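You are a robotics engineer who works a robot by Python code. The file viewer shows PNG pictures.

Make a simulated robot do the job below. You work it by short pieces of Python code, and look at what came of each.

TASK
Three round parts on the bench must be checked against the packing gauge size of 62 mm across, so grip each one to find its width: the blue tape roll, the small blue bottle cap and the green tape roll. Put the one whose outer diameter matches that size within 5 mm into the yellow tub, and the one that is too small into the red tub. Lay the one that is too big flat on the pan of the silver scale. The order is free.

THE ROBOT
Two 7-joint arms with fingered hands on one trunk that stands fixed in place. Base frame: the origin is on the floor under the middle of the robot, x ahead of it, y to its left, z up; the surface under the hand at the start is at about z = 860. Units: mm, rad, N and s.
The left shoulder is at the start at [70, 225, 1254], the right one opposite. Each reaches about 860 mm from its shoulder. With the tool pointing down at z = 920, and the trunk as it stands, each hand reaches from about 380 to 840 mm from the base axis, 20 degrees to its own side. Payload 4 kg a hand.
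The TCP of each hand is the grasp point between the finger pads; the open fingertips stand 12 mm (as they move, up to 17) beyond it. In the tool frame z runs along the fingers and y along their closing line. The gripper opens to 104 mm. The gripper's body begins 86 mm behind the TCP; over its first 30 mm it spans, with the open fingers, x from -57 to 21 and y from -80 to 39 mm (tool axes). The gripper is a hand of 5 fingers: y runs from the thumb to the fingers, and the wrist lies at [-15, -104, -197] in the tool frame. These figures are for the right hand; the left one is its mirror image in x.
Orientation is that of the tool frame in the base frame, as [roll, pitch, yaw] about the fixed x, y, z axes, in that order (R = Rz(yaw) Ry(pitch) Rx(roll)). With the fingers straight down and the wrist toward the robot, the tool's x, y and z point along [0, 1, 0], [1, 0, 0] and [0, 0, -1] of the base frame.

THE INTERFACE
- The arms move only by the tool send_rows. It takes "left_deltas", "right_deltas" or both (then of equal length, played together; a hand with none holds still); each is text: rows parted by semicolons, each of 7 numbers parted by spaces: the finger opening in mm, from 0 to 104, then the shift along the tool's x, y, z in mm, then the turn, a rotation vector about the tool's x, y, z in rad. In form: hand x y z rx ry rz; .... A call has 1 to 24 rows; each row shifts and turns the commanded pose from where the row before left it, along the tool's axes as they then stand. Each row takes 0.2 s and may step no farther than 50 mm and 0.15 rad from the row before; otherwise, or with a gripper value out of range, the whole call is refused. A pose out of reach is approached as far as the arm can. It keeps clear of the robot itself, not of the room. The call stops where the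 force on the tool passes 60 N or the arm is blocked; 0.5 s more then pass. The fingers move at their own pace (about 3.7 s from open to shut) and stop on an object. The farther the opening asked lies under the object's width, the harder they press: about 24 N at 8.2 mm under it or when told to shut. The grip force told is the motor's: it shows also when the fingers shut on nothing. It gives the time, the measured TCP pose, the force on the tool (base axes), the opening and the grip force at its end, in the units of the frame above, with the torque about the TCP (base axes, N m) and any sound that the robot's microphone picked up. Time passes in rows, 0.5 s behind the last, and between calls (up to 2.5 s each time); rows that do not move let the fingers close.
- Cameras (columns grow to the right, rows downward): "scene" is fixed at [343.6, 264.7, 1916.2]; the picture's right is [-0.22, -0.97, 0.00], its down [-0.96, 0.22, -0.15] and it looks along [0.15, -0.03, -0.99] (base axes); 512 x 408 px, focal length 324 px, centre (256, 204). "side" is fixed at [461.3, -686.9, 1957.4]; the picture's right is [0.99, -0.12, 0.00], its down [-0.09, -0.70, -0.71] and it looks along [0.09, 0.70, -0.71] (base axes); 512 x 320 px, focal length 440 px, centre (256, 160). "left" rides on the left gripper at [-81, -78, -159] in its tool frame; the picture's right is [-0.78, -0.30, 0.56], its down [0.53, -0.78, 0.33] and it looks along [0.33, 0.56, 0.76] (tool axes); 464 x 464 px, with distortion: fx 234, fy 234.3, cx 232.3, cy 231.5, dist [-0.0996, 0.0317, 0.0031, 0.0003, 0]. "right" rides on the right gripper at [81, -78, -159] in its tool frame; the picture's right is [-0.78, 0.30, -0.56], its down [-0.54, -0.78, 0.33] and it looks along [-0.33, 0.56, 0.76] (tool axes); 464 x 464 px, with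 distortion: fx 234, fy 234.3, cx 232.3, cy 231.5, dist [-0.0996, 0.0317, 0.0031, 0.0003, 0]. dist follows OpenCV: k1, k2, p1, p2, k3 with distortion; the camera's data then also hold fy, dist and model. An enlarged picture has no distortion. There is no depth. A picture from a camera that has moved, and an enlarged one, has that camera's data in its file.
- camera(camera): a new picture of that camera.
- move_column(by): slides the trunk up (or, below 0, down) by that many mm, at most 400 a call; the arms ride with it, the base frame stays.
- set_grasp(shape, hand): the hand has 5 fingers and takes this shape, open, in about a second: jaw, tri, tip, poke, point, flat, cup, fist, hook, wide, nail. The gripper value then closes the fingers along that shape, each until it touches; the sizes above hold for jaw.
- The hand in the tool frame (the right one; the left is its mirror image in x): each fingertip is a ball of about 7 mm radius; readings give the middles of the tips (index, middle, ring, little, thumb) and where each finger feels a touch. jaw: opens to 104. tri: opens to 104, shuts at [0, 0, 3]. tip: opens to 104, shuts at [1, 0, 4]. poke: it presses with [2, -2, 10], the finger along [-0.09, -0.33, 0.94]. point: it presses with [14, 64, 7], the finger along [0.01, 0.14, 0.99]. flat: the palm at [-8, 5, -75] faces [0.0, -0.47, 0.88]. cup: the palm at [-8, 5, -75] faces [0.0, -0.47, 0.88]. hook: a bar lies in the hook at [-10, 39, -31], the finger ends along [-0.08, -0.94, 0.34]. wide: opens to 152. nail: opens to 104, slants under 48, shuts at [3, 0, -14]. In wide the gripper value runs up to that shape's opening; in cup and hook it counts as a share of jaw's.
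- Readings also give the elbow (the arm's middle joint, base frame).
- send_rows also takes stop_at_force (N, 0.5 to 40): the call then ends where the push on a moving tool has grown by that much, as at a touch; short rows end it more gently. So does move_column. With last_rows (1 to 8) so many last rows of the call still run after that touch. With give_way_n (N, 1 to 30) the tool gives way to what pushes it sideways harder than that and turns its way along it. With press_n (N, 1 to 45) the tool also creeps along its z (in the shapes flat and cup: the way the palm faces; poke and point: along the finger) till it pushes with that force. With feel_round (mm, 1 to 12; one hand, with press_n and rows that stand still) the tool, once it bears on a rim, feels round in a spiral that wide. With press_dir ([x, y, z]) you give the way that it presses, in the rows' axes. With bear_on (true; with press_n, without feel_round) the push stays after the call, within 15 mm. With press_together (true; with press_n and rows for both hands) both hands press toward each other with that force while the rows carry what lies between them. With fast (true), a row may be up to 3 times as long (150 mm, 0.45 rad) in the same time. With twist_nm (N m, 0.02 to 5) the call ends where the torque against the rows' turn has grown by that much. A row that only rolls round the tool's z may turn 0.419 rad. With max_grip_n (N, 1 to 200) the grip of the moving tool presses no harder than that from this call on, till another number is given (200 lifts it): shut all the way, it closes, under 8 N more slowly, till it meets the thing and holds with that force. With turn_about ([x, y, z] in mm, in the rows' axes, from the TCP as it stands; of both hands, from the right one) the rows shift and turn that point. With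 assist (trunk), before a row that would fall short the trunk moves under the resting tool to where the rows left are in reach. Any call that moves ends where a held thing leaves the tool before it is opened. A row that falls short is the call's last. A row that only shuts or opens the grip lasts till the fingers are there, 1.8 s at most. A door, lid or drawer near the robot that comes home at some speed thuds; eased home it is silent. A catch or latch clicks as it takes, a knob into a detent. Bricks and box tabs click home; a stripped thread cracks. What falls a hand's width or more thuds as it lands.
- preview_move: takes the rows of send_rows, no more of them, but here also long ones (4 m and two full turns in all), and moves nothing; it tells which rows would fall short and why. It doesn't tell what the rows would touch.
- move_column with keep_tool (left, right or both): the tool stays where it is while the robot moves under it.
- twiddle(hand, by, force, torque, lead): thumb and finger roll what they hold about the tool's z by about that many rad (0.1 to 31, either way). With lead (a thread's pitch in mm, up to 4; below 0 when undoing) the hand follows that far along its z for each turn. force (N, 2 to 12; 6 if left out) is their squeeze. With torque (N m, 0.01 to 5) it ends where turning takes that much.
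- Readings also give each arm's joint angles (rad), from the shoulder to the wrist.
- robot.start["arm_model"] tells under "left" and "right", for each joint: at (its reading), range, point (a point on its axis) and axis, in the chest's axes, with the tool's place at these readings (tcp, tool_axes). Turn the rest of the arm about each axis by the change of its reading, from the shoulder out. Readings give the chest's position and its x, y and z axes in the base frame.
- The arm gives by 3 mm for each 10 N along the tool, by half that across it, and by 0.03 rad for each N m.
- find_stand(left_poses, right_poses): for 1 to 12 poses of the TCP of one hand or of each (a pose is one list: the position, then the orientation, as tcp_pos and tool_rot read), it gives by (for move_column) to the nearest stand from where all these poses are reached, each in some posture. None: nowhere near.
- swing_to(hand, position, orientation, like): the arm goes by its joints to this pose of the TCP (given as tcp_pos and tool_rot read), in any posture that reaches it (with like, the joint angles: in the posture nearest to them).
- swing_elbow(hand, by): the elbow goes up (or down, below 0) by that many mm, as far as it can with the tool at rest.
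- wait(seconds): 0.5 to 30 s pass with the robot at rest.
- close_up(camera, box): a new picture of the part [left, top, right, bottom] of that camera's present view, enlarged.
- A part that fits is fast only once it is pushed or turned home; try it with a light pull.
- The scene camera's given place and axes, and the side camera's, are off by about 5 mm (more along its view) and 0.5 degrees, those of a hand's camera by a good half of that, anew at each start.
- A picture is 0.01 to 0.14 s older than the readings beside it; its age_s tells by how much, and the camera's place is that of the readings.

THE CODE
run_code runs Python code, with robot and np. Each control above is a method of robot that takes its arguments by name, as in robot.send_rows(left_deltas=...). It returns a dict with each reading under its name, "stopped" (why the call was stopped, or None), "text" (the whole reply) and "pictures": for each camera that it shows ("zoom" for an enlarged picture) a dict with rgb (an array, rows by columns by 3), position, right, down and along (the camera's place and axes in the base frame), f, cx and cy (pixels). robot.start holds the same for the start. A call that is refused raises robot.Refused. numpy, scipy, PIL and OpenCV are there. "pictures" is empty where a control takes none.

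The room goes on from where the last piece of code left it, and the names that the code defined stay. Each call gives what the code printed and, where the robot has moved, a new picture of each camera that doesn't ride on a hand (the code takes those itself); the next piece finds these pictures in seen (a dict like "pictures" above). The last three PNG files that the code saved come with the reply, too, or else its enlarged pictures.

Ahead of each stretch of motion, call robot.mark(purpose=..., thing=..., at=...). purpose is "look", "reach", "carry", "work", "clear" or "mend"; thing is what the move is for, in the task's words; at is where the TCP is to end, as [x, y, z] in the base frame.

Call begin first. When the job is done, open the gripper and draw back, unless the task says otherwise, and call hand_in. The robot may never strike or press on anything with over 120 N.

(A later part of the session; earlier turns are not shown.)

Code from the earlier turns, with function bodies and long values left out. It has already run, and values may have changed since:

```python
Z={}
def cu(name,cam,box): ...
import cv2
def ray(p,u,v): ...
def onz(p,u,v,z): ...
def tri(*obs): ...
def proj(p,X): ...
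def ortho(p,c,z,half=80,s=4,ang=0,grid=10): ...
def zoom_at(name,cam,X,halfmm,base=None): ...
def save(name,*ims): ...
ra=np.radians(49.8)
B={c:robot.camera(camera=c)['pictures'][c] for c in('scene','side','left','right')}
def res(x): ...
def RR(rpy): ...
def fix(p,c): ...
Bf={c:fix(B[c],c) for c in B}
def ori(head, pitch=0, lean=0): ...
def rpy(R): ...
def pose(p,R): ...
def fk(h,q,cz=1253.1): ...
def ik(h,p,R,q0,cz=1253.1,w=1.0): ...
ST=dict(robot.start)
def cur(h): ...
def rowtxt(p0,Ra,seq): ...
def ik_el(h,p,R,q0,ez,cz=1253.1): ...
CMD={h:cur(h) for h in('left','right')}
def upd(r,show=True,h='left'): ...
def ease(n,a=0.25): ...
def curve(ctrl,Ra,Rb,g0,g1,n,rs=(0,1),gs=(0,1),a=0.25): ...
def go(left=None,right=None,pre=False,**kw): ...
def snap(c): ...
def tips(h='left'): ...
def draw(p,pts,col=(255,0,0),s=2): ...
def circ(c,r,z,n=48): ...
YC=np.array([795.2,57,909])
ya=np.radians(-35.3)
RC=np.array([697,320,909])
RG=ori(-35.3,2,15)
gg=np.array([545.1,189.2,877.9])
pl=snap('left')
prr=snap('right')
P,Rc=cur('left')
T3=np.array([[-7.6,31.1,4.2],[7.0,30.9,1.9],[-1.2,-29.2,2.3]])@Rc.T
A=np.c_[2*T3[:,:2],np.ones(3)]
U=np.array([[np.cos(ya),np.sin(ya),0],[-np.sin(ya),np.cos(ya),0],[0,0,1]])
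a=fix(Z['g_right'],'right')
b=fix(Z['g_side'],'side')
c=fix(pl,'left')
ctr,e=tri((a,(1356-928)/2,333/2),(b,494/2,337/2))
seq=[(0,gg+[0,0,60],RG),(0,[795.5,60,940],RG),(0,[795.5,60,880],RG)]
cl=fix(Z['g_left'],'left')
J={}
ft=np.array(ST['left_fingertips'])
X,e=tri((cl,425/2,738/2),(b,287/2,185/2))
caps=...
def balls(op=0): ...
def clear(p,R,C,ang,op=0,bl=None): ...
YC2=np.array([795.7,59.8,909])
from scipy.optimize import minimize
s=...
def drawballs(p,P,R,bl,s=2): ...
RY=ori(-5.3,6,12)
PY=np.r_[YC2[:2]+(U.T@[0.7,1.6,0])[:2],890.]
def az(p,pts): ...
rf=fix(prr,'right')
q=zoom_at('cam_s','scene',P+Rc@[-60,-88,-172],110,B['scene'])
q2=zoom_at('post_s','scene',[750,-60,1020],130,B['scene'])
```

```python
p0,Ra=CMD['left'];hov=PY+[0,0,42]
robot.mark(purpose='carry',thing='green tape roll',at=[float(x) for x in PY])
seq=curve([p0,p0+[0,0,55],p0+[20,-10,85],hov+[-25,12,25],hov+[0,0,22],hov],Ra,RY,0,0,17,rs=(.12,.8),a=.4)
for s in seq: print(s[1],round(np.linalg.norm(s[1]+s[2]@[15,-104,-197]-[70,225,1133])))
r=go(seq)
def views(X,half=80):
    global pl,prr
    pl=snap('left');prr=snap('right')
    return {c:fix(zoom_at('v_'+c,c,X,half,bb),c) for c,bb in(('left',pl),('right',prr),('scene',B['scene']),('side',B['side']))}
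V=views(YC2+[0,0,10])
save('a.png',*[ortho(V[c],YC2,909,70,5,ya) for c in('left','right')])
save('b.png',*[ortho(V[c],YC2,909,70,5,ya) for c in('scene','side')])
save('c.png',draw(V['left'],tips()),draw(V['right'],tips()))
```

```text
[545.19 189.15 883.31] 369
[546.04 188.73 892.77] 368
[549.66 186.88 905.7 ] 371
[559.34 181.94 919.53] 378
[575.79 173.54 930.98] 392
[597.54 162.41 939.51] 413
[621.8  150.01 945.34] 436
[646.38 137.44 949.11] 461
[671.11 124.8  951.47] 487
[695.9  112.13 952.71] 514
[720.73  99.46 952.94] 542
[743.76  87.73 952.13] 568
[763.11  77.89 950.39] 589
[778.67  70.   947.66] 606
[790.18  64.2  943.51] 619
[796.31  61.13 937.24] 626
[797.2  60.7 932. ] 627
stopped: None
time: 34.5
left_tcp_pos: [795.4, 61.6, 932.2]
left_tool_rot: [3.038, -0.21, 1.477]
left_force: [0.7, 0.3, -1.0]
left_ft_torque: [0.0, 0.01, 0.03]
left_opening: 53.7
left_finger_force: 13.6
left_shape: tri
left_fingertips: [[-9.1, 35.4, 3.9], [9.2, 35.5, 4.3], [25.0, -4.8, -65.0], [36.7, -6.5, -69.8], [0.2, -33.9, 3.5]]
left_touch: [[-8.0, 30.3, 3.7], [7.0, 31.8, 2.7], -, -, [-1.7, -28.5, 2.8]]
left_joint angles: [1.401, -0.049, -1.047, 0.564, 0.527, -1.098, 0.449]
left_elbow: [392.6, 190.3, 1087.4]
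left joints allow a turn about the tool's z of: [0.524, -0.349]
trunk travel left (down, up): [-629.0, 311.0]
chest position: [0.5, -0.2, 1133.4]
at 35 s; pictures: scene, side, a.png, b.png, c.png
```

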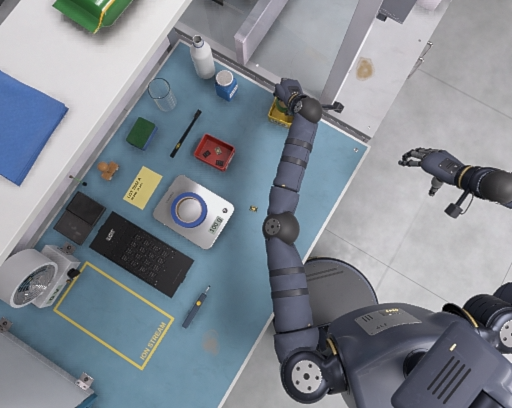

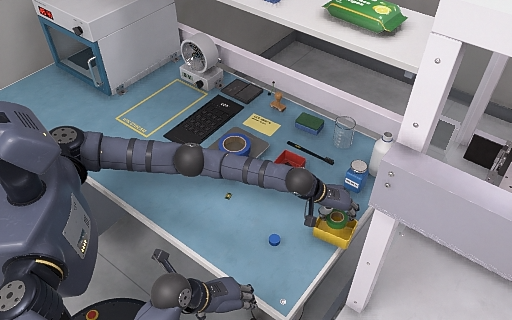

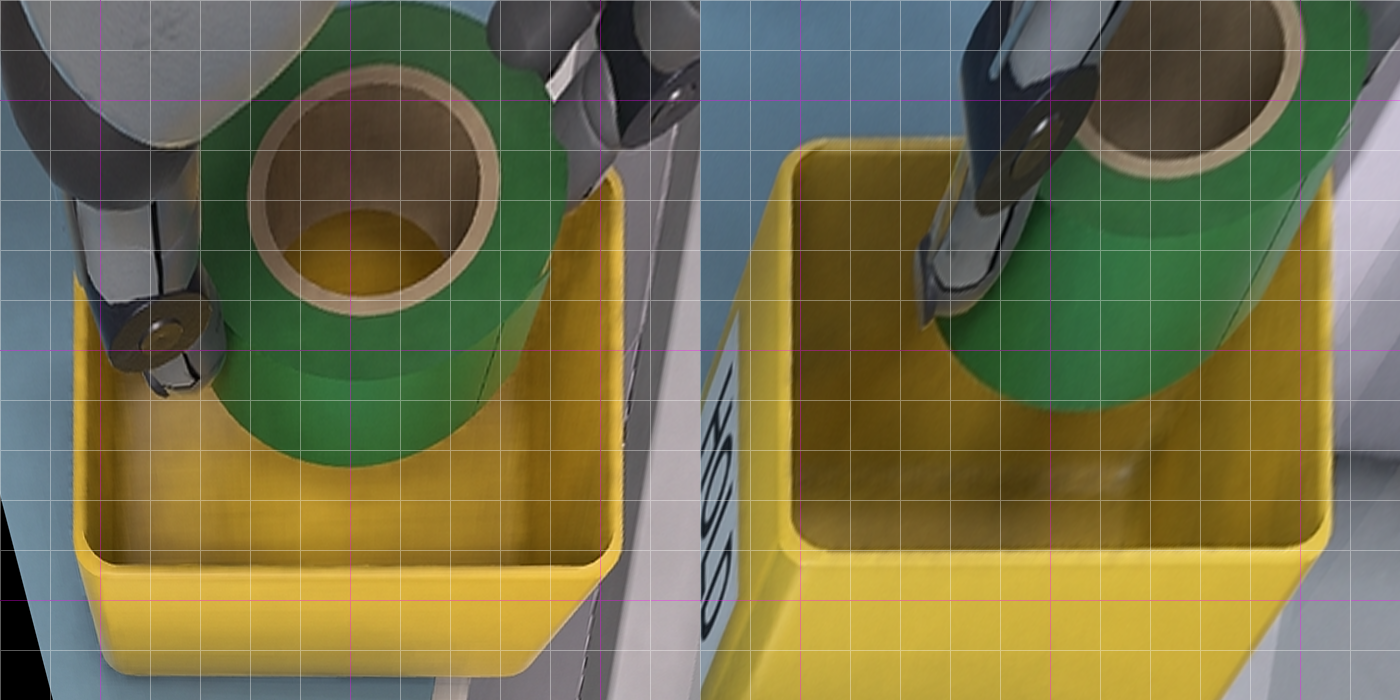

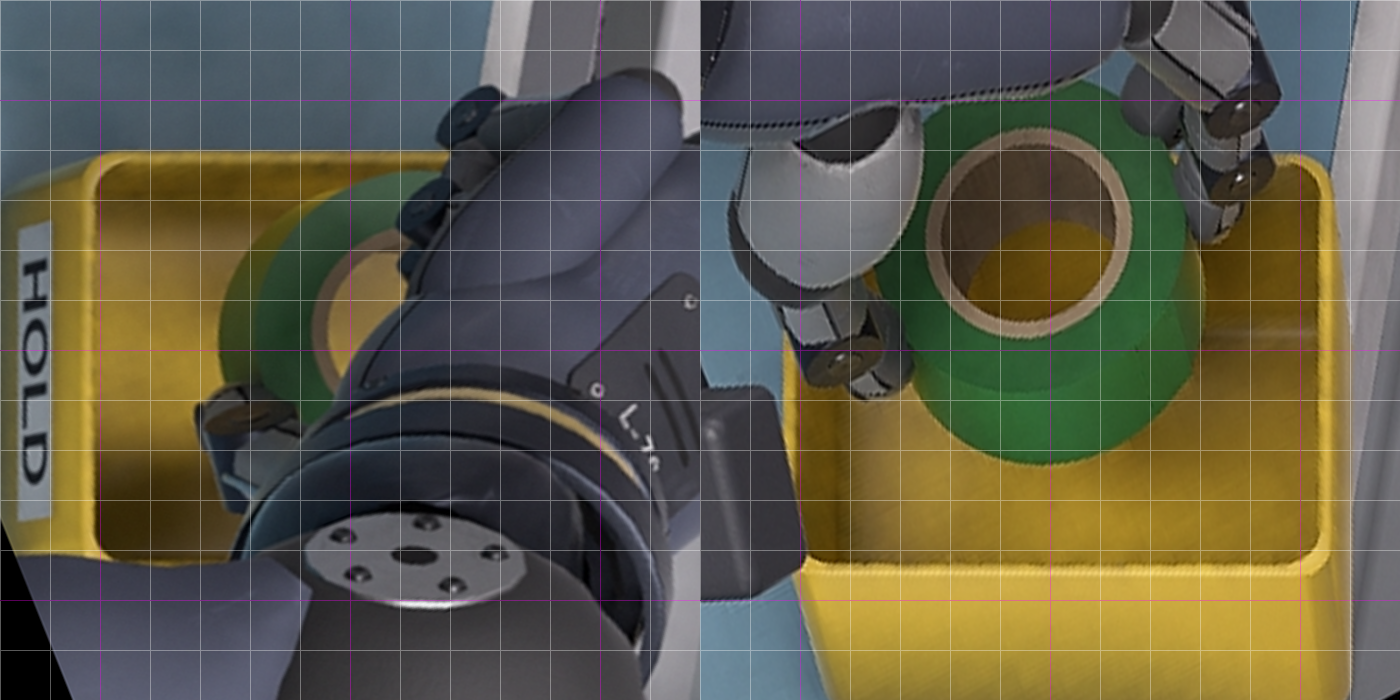

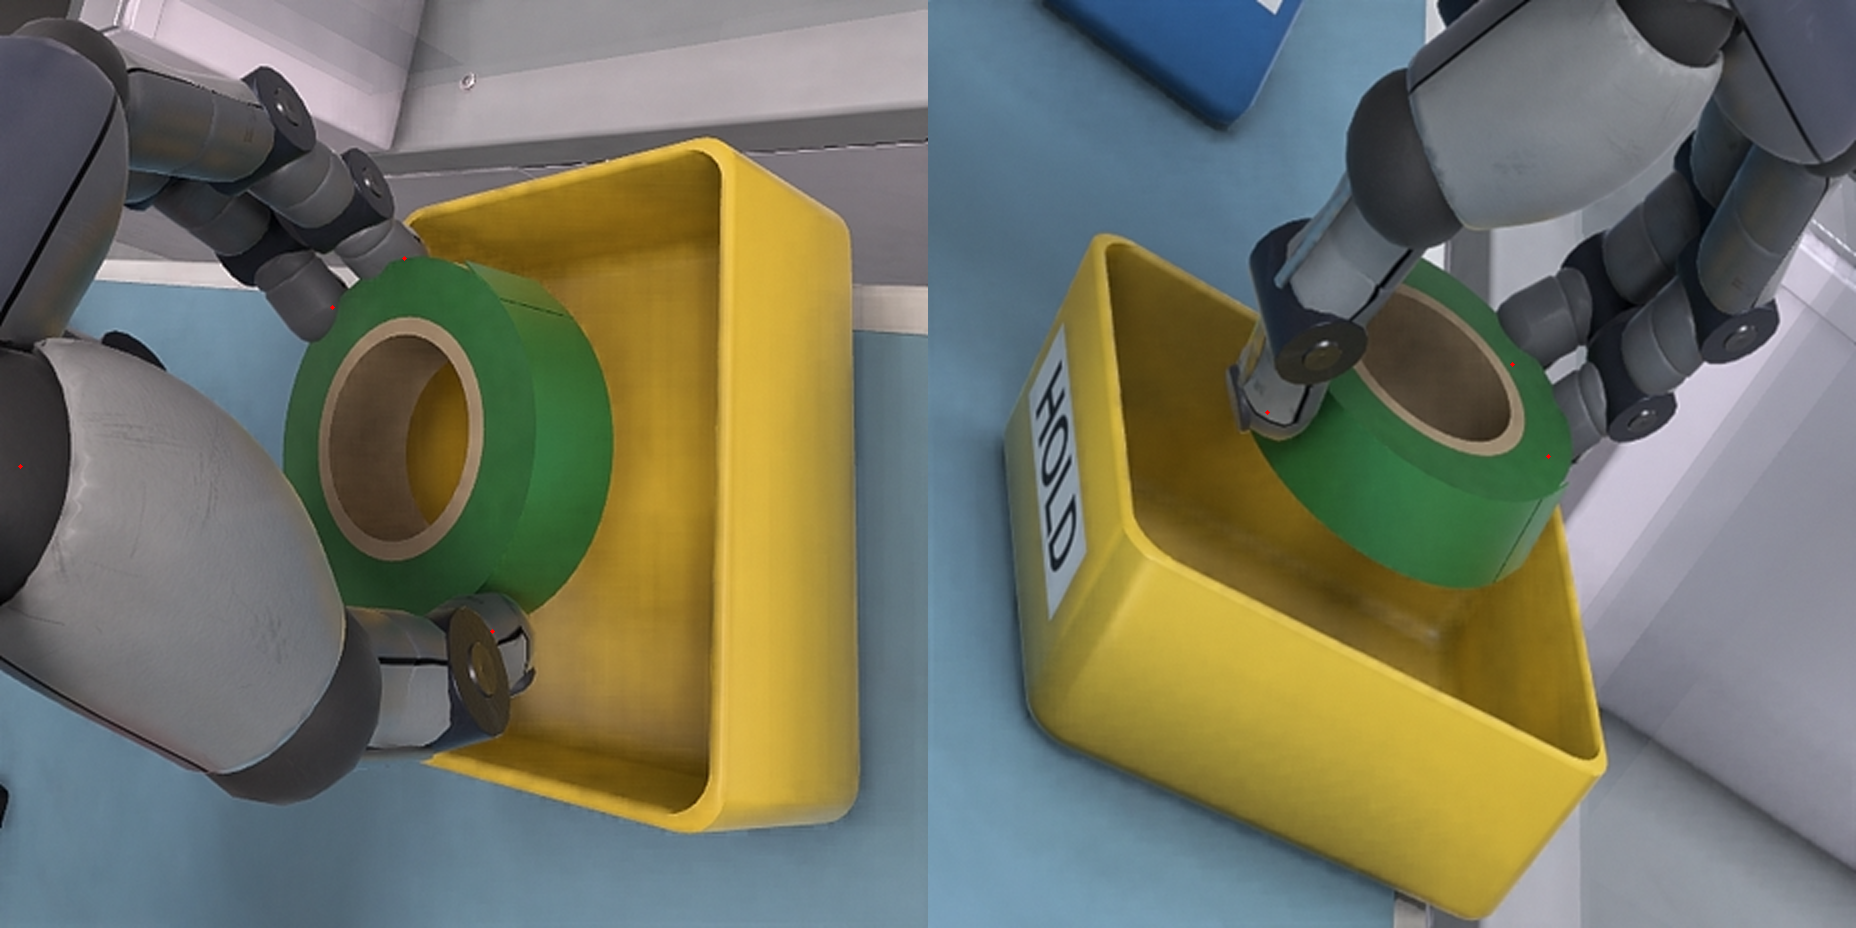

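```python
P,Rc=cur('left')
offs=dict(left=(-.25,-3.8),right=(1.0,.2),scene=(1.6,-2.2),side=(2.0,-2.9))
VA={c:dict(V[c],position=V[c]['position']-U.T@[*offs[c],0]) for c in V}
def o2p(c,u,v): return (VA[c],*proj(V[c],YC2+U.T@[(u-350)/5,(350-v)/5,0])[0])
d=[]
for nm,o,hw in [('tIP',[o2p('scene',250,412),o2p('side',142,362),o2p('right',337,140),o2p('left',162,335)],9.5),
  ('iDIP',[o2p('side',546,180),(VA['right'],357,208.5),(VA['left'],185,91)],8),
  ('iPIP',[o2p('side',541,111),(VA['right'],406.5,167),(VA['left'],142.5,52.5)],8.5)]:
    X,e=tri(*o);m=P+Rc@(J[nm]-[hw,0,0]);d.append(X-m);print(nm,U@(X-YC2),e,'minus model',U@(X-m))
YC3=YC2-np.mean(d,0);print('tub in hand terms',YC3)
for z in (888,892):
    f=lambda x:-(lambda c:min(c[:2])+min(c[2:]))(clear(np.r_[x,z],Rc,YC3,ya,7))
    s=minimize(f,YC3[:2],method='Nelder-Mead',options=dict(initial_simplex=YC3[:2]+np.array([[0,0],[3,0],[0,3]])))
    print(z,s.x,clear(np.r_[s.x,z],Rc,YC3,ya,0),clear(np.r_[s.x,z],Rc,YC3,ya,7),'as is',clear(np.r_[P[:2],z],Rc,YC3,ya,0))
print(P,CMD['left'][0])
print(robot.preview_move(left_deltas='0 0 0 0 0 0 0')['text'], CMD['left'][0]+np.array(ST['left_fingertips'])@CMD['left'][1].T)
```

```text
tIP [-35.06 -17.75  29.88] [5.1, 4.9, 5.4, 2.2] minus model [ 0.83 14.54 -5.97]
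iDIP [41.53  5.63 39.42] [0.2, 0.0, 0.2] minus model [-0.02  4.27  2.28]
iPIP [43.74 -2.37 65.27] [0.1, 0.2, 0.2] minus model [-0.53  2.96  3.13]
tub in hand terms [791.43  53.93 909.19]
888 [793.41  54.64] [3.22 3.34 2.97 3.34] [0.8  0.8  1.69 1.69] as is [ 0.83  5.73  9.48 -3.49]
892 [793.14  54.25] [3.74 3.78 3.73 4.06] [1.22 1.22 2.41 2.41] as is [ 1.34  6.17 10.71 -3.25]
[795.4  61.6 932.2] [797.2  60.7 932. ]
every row is in reach
left fingertips at the last pose, as now bent (base frame): [[832.0, 50.0, 931.0], [834.0, 68.0, 935.0], [786.0, 75.0, 1001.0], [786.0, 86.0, 1008.0], [764.0, 67.0, 927.0]] [[ 831.84   48.59  929.93]
 [ 833.64   66.48  933.36]
 [ 786.7    72.84  999.94]
 [ 785.49   83.49 1006.87]
 [ 764.14   65.43  925.17]]
at 35 s; pictures: scene, side
```

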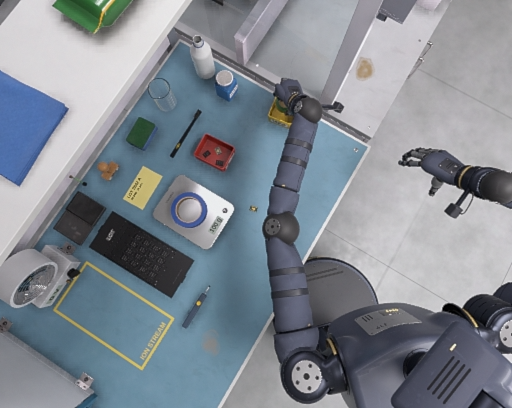

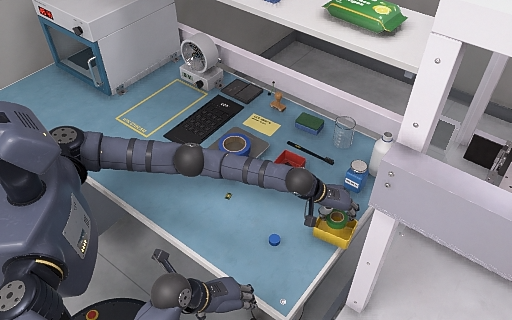

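```python
X,e=tri(o2p('side',142,362),o2p('right',337,140),o2p('left',162,335));m=P+Rc@(J['tIP']-[9.5,0,0]);d[0]=X-m;print(U@(X-YC2),e,U@(X-m))
print('other face',U@(onz(*o2p('scene',250,412),X[2]+3)-YC2))
YC3=YC2-np.mean(d,0);print('tub in hand terms',YC3,U@(YC3-YC2))
for z in (888,892):
    f=lambda x:-(lambda c:min(c[:2])+min(c[2:]))(clear(np.r_[x,z],Rc,YC3,ya,7))
    s=minimize(f,YC3[:2],method='Nelder-Mead',options=dict(initial_simplex=YC3[:2]+np.array([[0,0],[3,0],[0,3]])))
    print(z,s.x,clear(np.r_[s.x,z],Rc,YC3,ya,0),clear(np.r_[s.x,z],Rc,YC3,ya,7),'as is',clear(np.r_[P[:2],z],Rc,YC3,ya,0))
```

```text
[-35.66 -29.36  39.24] [0.5, 0.1, 0.6] [0.23 2.93 3.39]
other face [-41.25 -13.66  42.24]
tub in hand terms [793.83  56.98 906.07] [ 0.1  -3.39 -2.93]
888 [795.58  57.42] [3.64 3.75 3.56 3.87] [1.14 1.14 2.22 2.22] as is [1.08 6.3  6.74 0.57]
892 [795.31  57.03] [4.15 4.19 4.33 4.59] [1.55 1.55 2.94 2.94] as is [1.58 6.74 7.97 0.81]
at 35 s; pictures: none, as the robot has not moved
```

```python
want=np.array([795.2,57.1,886.])
robot.mark(purpose='carry',thing='green tape roll',at=[float(x) for x in want])
p0,Ra=CMD['left'];err=cur('left')[0]-p0
mid=np.r_[want[:2],908.]-err
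r=go(curve([p0,mid+[0,0,12],mid],Ra,RY,0,0,4))
p0,Ra=CMD['left'];err=cur('left')[0]-p0;end=want-err;print('off',cur('left')[0]-want)
if r and not r['stopped']:
    r=go([(0,np.r_[end[:2],z],RY) for z in np.linspace(p0[2],end[2],7)[1:]],stop_at_force=2.5)
V=views(YC2)
save('a.png',*[ortho(V[c],YC2,909,70,5,ya) for c in('scene','side')])
save('c.png',draw(V['left'],tips()),draw(V['right'],tips()))
```

```text
stopped: None
time: 35.6
left_tcp_pos: [797.0, 57.2, 908.1]
left_tool_rot: [3.037, -0.205, 1.48]
left_force: [-0.3, -0.3, -0.8]
left_ft_torque: [-0.01, 0.03, 0.03]
left_opening: 53.7
left_finger_force: 13.9
left_shape: tri
left_fingertips: [[-9.1, 35.4, 3.9], [9.2, 35.5, 4.3], [25.0, -4.8, -65.0], [36.7, -6.5, -69.8], [0.2, -33.9, 3.5]]
left_touch: [[-8.3, 31.0, 3.4], [6.5, 31.0, 3.0], -, -, [-2.3, -29.4, 3.1]]
left_joint angles: [1.41, -0.054, -1.211, 0.522, 0.648, -1.021, 0.506]
left_elbow: [395.5, 189.0, 1090.0]
left joints allow a turn about the tool's z of: [0.524, -0.349]
trunk travel left (down, up): [-629.0, 311.0]
chest position: [0.5, -0.2, 1133.8]
off [ 1.8  0.1 22.1]
stopped: None
time: 37.4
left_tcp_pos: [794.1, 58.9, 885.4]
left_tool_rot: [3.037, -0.205, 1.48]
left_force: [-0.4, -0.3, -0.8]
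left_ft_torque: [-0.02, 0.0, -0.02]
left_opening: 53.7
left_finger_force: 13.9
left_shape: tri
left_fingertips: [[-9.1, 35.4, 3.9], [9.2, 35.5, 4.3], [25.0, -4.8, -65.0], [36.7, -6.5, -69.8], [0.2, -33.9, 3.5]]
left_touch: [[-7.5, 31.1, 4.6], [7.6, 31.1, 2.9], -, -, [-1.1, -28.9, 3.3]]
left_joint angles: [1.419, -0.028, -1.398, 0.546, 0.773, -0.969, 0.583]
left_elbow: [392.9, 198.7, 1087.0]
left joints allow a turn about the tool's z of: [0.524, -0.349]
trunk travel left (down, up): [-629.0, 311.0]
chest position: [0.5, -0.0, 1133.3]
at 37 s; pictures: scene, side, a.png, c.png
```

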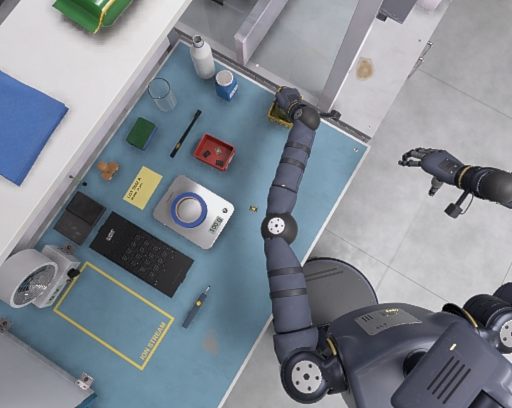

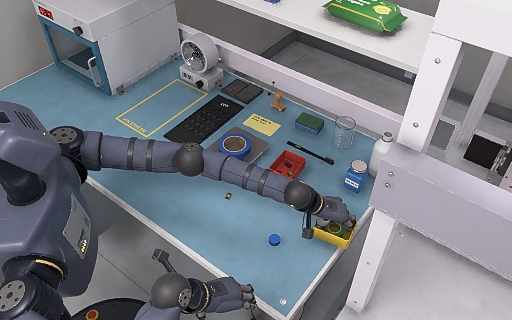

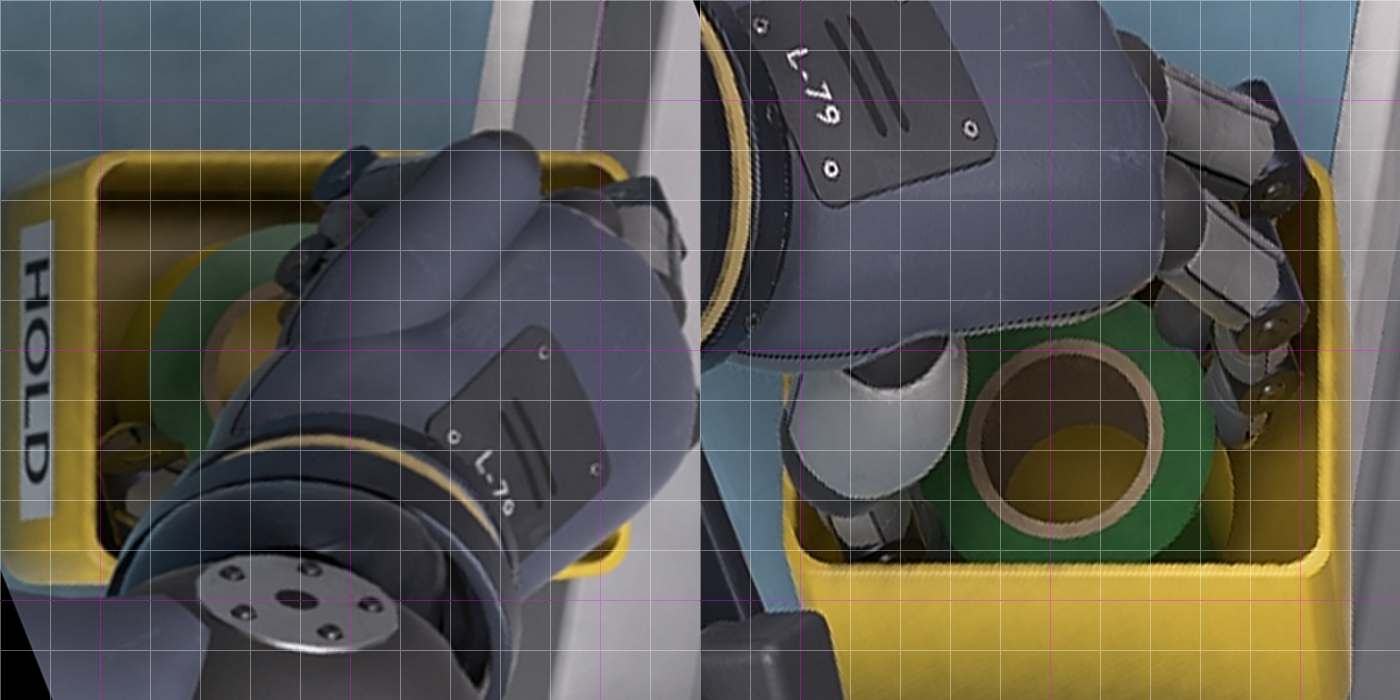

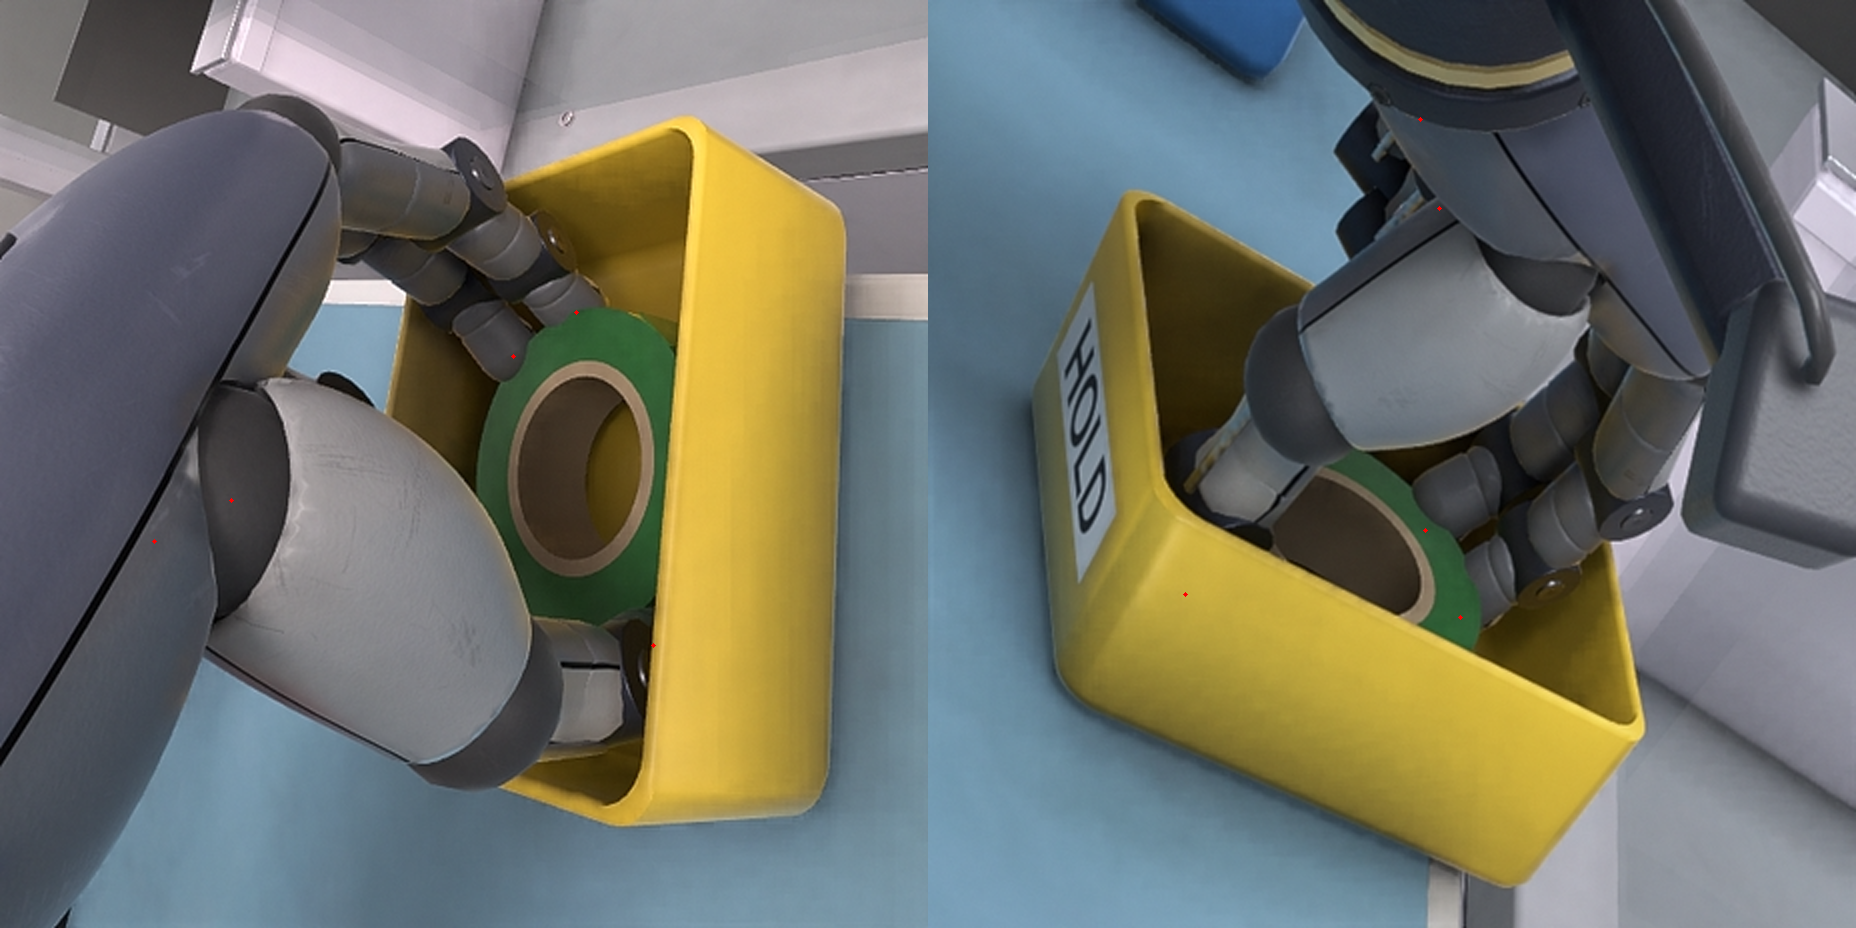

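```python
p0,Ra=CMD['left']
robot.mark(purpose='clear',thing='green tape roll',at=[float(x) for x in p0+[0,0,50]])
r=go([(63,p0,Ra)])
V=views(YC2)
save('a.png',*[ortho(V[c],YC2,909,70,5,ya) for c in('scene','side')])
save('c.png',draw(V['left'],tips()),draw(V['right'],tips()))
```

```text
stopped: None
time: 38.7
left_tcp_pos: [795.3, 57.6, 885.4]
left_tool_rot: [3.037, -0.205, 1.48]
left_force: [-0.4, -0.7, 0.0]
left_mean force: [-0.05, -0.15, -0.24]
left_ft_torque: [0.01, 0.01, 0.0]
left_opening: 62.9
left_finger_force: 0.1
left_shape: tri
left_fingertips: [[-9.7, 39.4, 4.2], [8.8, 38.6, 3.9], [25.1, -8.2, -60.9], [36.6, -9.4, -66.8], [1.2, -39.7, 3.4]]
left_joint angles: [1.419, -0.028, -1.395, 0.545, 0.773, -0.969, 0.581]
left_elbow: [392.9, 198.7, 1087.0]
left joints allow a turn about the tool's z of: [0.524, -0.349]
trunk travel left (down, up): [-629.0, 311.0]
chest position: [0.4, -0.2, 1133.3]
at 39 s; pictures: scene, side, a.png, c.png
```

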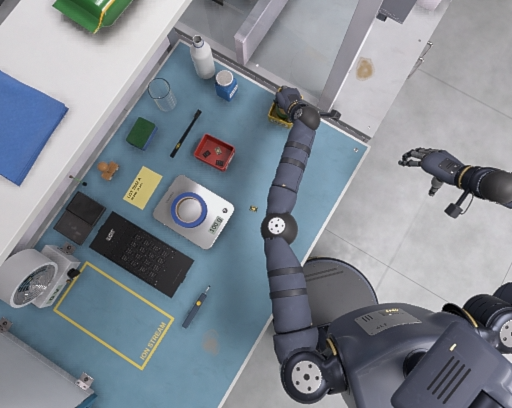

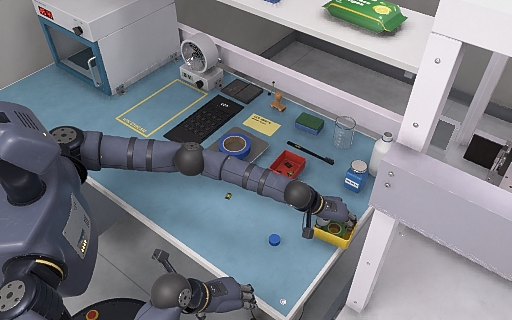

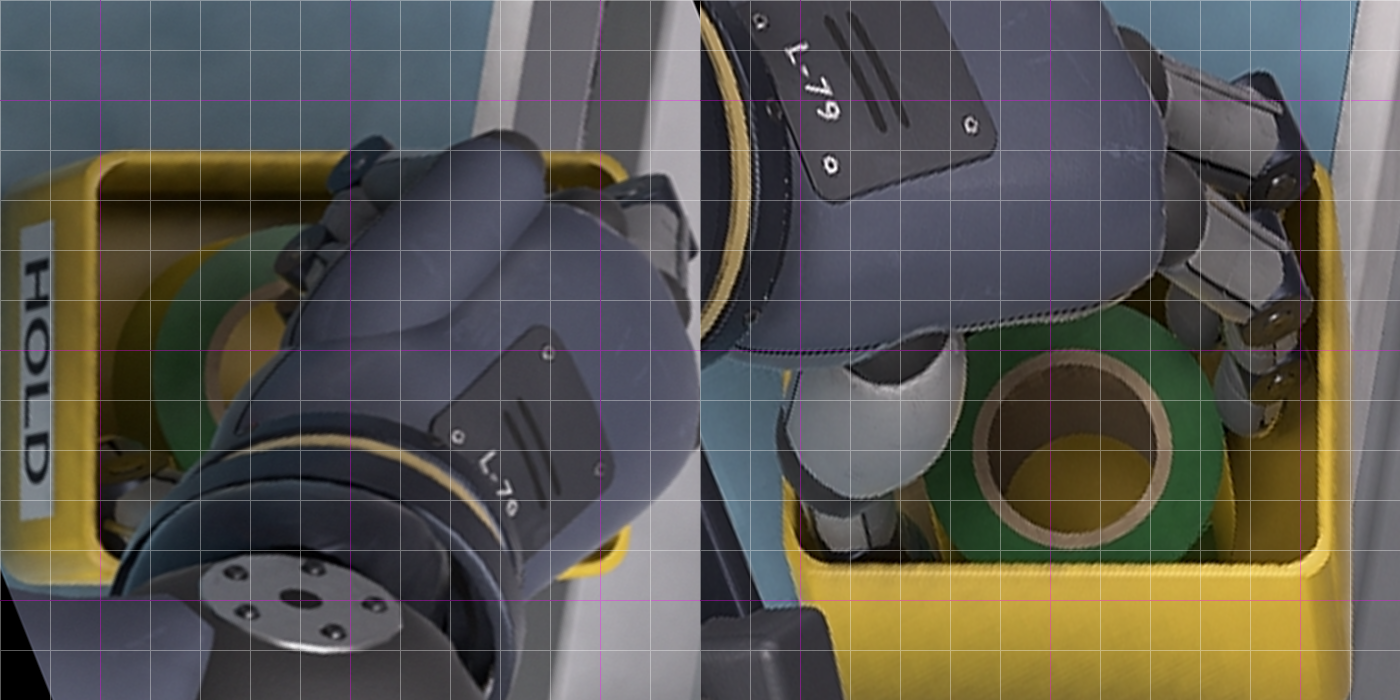

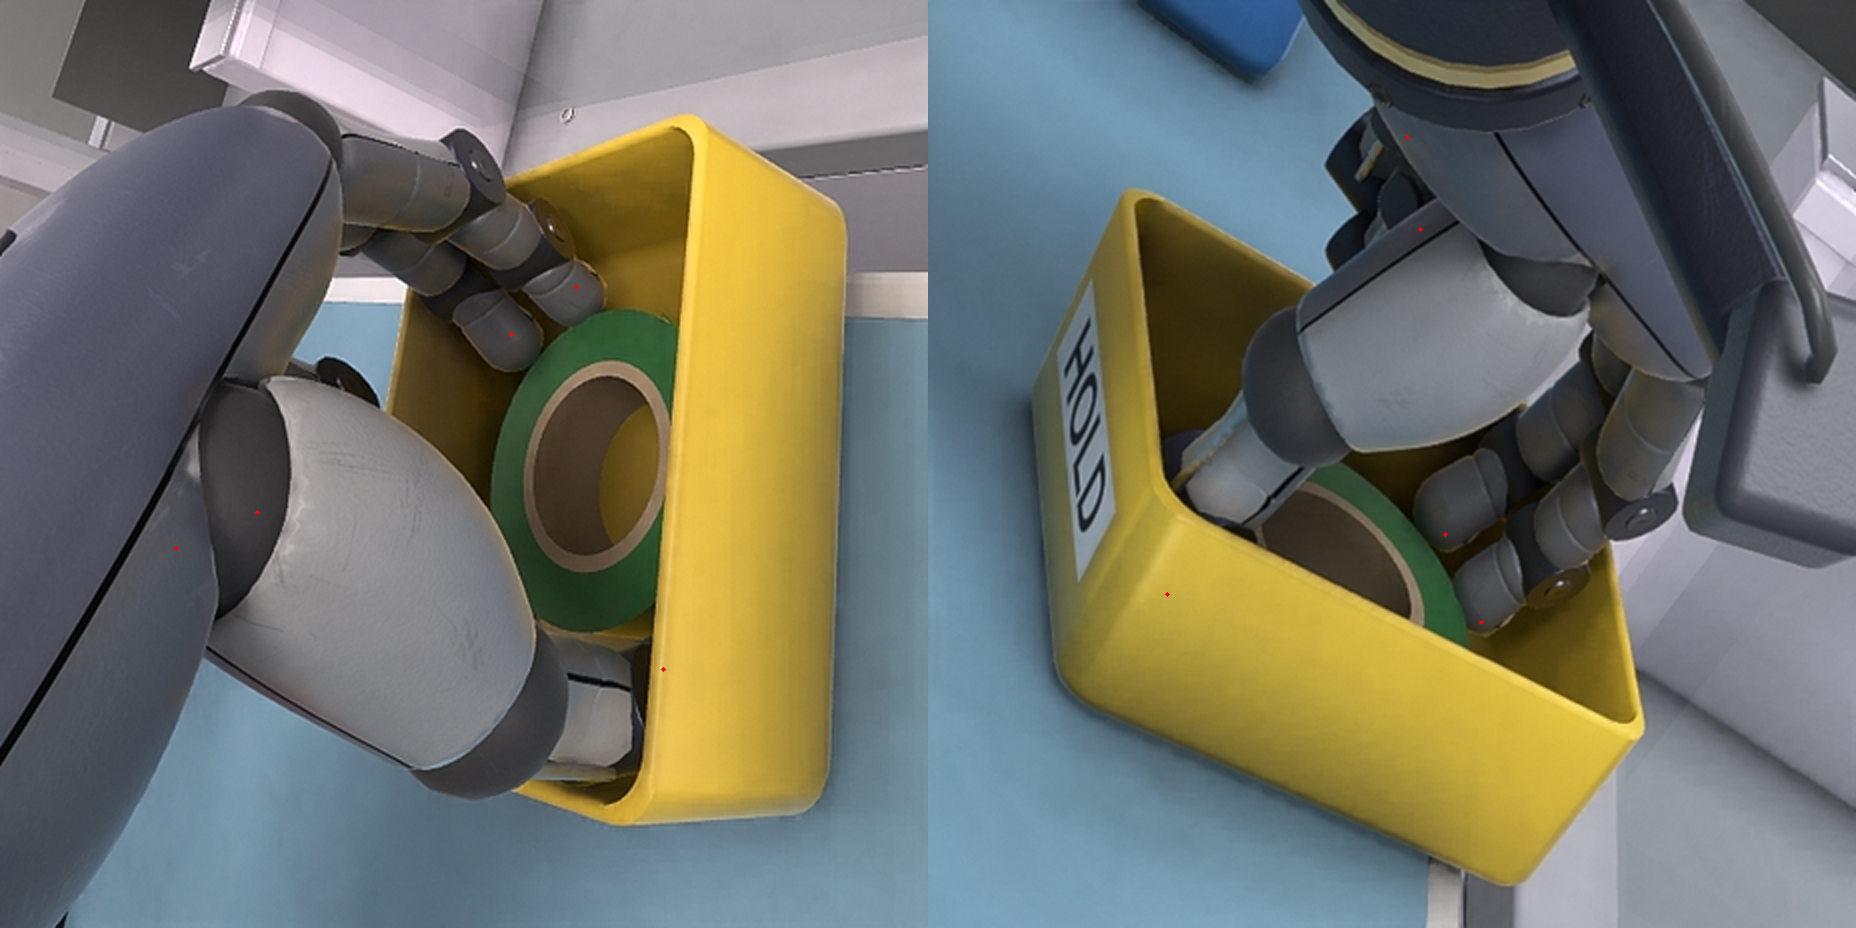

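```python
p0,Ra=CMD['left']
robot.mark(purpose='clear',thing='green tape roll',at=[float(x) for x in p0+[0,0,46]])
r=go([(63,p0+[0,0,d],Ra) for d in(3,8,15,24,35,46)])
CP=np.array([612.8,50.0]);RK=ori(10,0,8)
gk=np.array([*CP,873.2])-RK@[0,0,3.4];print(gk)
robot.mark(purpose='reach',thing='small blue bottle cap',at=[float(x) for x in gk])
p0,Ra=CMD['left'];hov=gk+[0,0,28]
if r and not r['stopped']:
    r=go(curve([p0,p0+[-5,0,16],p0+[-70,0,22],hov+[0,0,50],hov],Ra,RK,63,48,11,rs=(.1,.85),gs=(.1,.5),a=.35))
pl=snap('left');pf=fix(pl,'left');print(tips())
q=zoom_at('cap_L6','left',[*CP,879.5],40,pl)
save('a.png',draw(pf,np.vstack([tips(),circ(CP,16.5,879.5,20)])),ortho(fix(q,'left'),CP,879.5,40,8,0))
q=zoom_at('s_red2','scene',RC,80,B['scene']);q2=zoom_at('s_yel2','scene',YC,80,B['scene'])
RC2=np.array([698.3,320.5,909])
save('b.png',ortho(fix(q,'scene'),RC2,870,70,5,ra),ortho(fix(q2,'scene'),YC2,909,70,5,ya))
```

```text
stopped: None
time: 40.4
left_tcp_pos: [794.0, 57.0, 933.5]
left_tool_rot: [3.038, -0.202, 1.477]
left_force: [0.1, 0.0, -0.4]
left_ft_torque: [-0.01, 0.02, 0.0]
left_opening: 62.9
left_finger_force: 0.0
left_shape: tri
left_fingertips: [[-9.7, 39.4, 4.2], [8.8, 38.6, 3.9], [24.3, -6.3, -56.0], [35.9, -8.0, -61.4], [1.2, -39.7, 3.4]]
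left_joint angles: [1.482, -0.017, -1.354, 0.576, 0.794, -1.045, 0.545]
left_elbow: [402.3, 196.9, 1109.8]
left joints allow a turn about the tool's z of: [0.524, -0.349]
trunk travel left (down, up): [-629.0, 311.0]
chest position: [0.3, -0.3, 1133.3]
[612.88  49.53 876.57]
stopped: None
time: 43.0
left_tcp_pos: [611.9, 50.3, 906.6]
left_tool_rot: [-3.136, -0.14, 1.745]
left_force: [-0.2, 1.2, -0.4]
left_ft_torque: [-0.01, 0.02, -0.02]
left_opening: 48.1
left_finger_force: 0.1
left_shape: tri
left_fingertips: [[-8.7, 30.9, 3.3], [8.4, 30.6, 4.4], [24.5, -6.7, -55.9], [35.9, -8.0, -61.4], [-0.3, -32.6, 3.6]]
left_joint angles: [1.368, 0.295, -1.391, 1.536, 0.716, -1.66, 1.272]
left_elbow: [386.6, 304.8, 1072.3]
left joints allow a turn about the tool's z of: [2.443, -1.571]
trunk travel left (down, up): [-629.0, 311.0]
chest position: [0.4, -0.1, 1133.2]
[[643.72  47.65 901.95]
 [640.46  64.42 903.25]
 [602.76  65.4  965.41]
 [599.68  75.54 972.45]
 [579.74  44.82 903.17]]
at 43 s; pictures: scene, side, a.png, b.png
```

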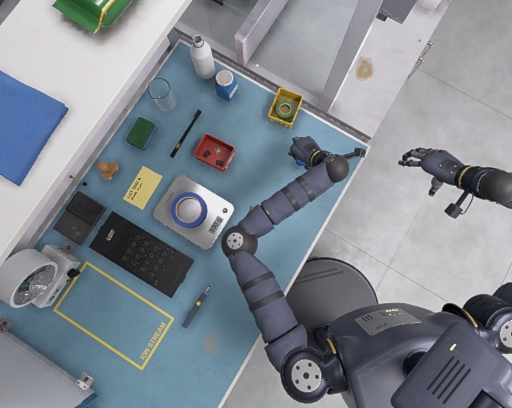

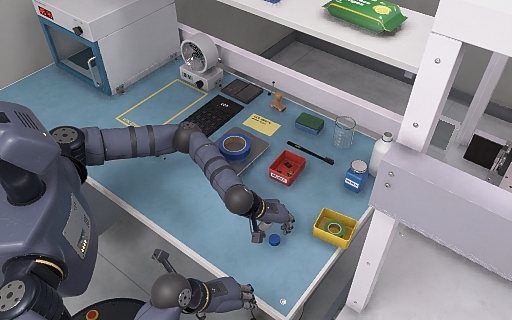

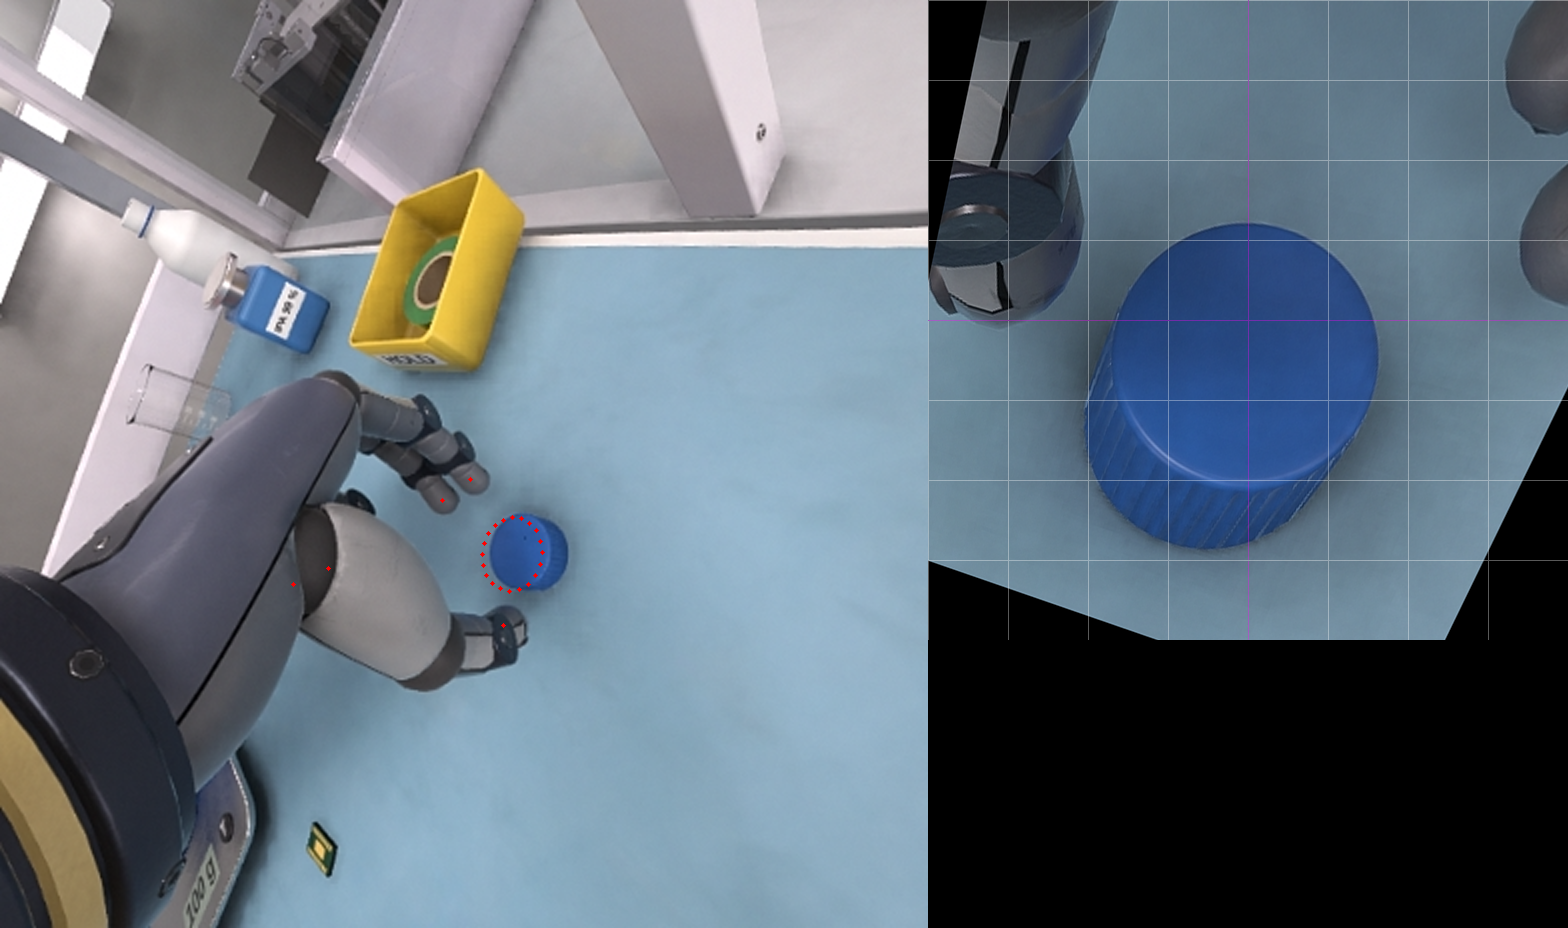

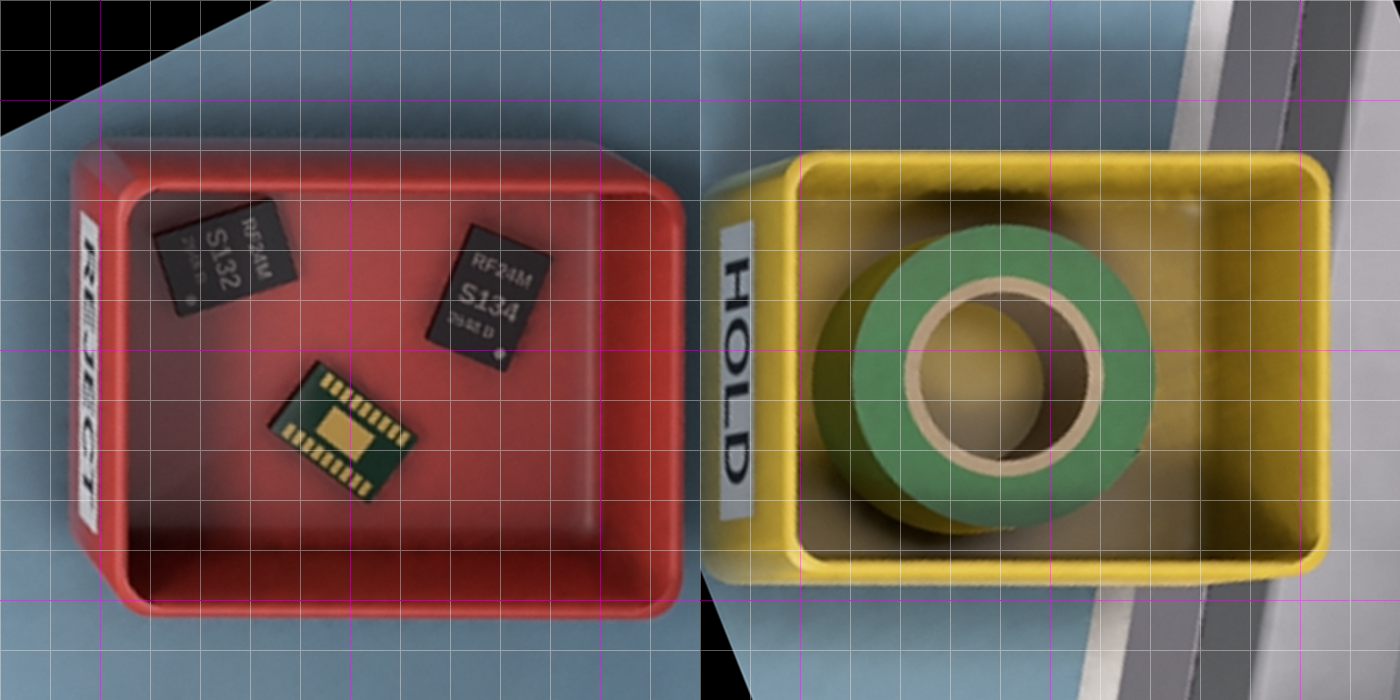

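```python
gk=np.array([614.2,46.7,873.8])
robot.mark(purpose='reach',thing='small blue bottle cap',at=[float(x) for x in gk])
p0,Ra=CMD['left']
r=go(curve([p0,gk+[0,0,15],gk],Ra,RK,48,48,6)+[(0,gk,RK)]*2,max_grip_n=9)
V=views(cur('left')[0]+[0,0,15],65);print(tips())
save('c.png',draw(V['left'],tips()),draw(V['right'],tips()))
save('b.png',draw(V['side'],tips()),draw(V['scene'],tips()))
```

```text
stopped: None
time: 46.4
left_tcp_pos: [614.4, 48.3, 874.5]
left_tool_rot: [-3.136, -0.14, 1.745]
left_force: [-0.4, -0.1, 0.1]
left_mean force: [-0.07, -0.15, 0.05]
left_ft_torque: [-0.01, 0.01, 0.04]
left_opening: 26.5
left_finger_force: 8.7
left_shape: tri
left_fingertips: [[-8.9, 18.5, 3.5], [8.9, 19.6, 4.4], [23.6, -7.8, -61.5], [35.9, -6.7, -67.7], [0.3, -22.1, 3.1]]
left_touch: [[-7.5, 14.3, 4.1], [7.6, 15.3, 2.7], -, -, [1.3, -17.1, 2.0]]
left_joint angles: [1.319, 0.284, -1.414, 1.51, 0.67, -1.614, 1.288]
left_elbow: [384.3, 303.1, 1057.4]
left joints allow a turn about the tool's z of: [2.269, -1.571]
trunk travel left (down, up): [-629.0, 311.0]
chest position: [0.4, -0.1, 1133.2]
[[634.04  43.32 869.69]
 [632.04  60.99 871.28]
 [604.49  61.57 938.73]
 [603.65  72.91 946.58]
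 [592.49  45.17 871.59]]
at 46 s; pictures: scene, side, c.png
```

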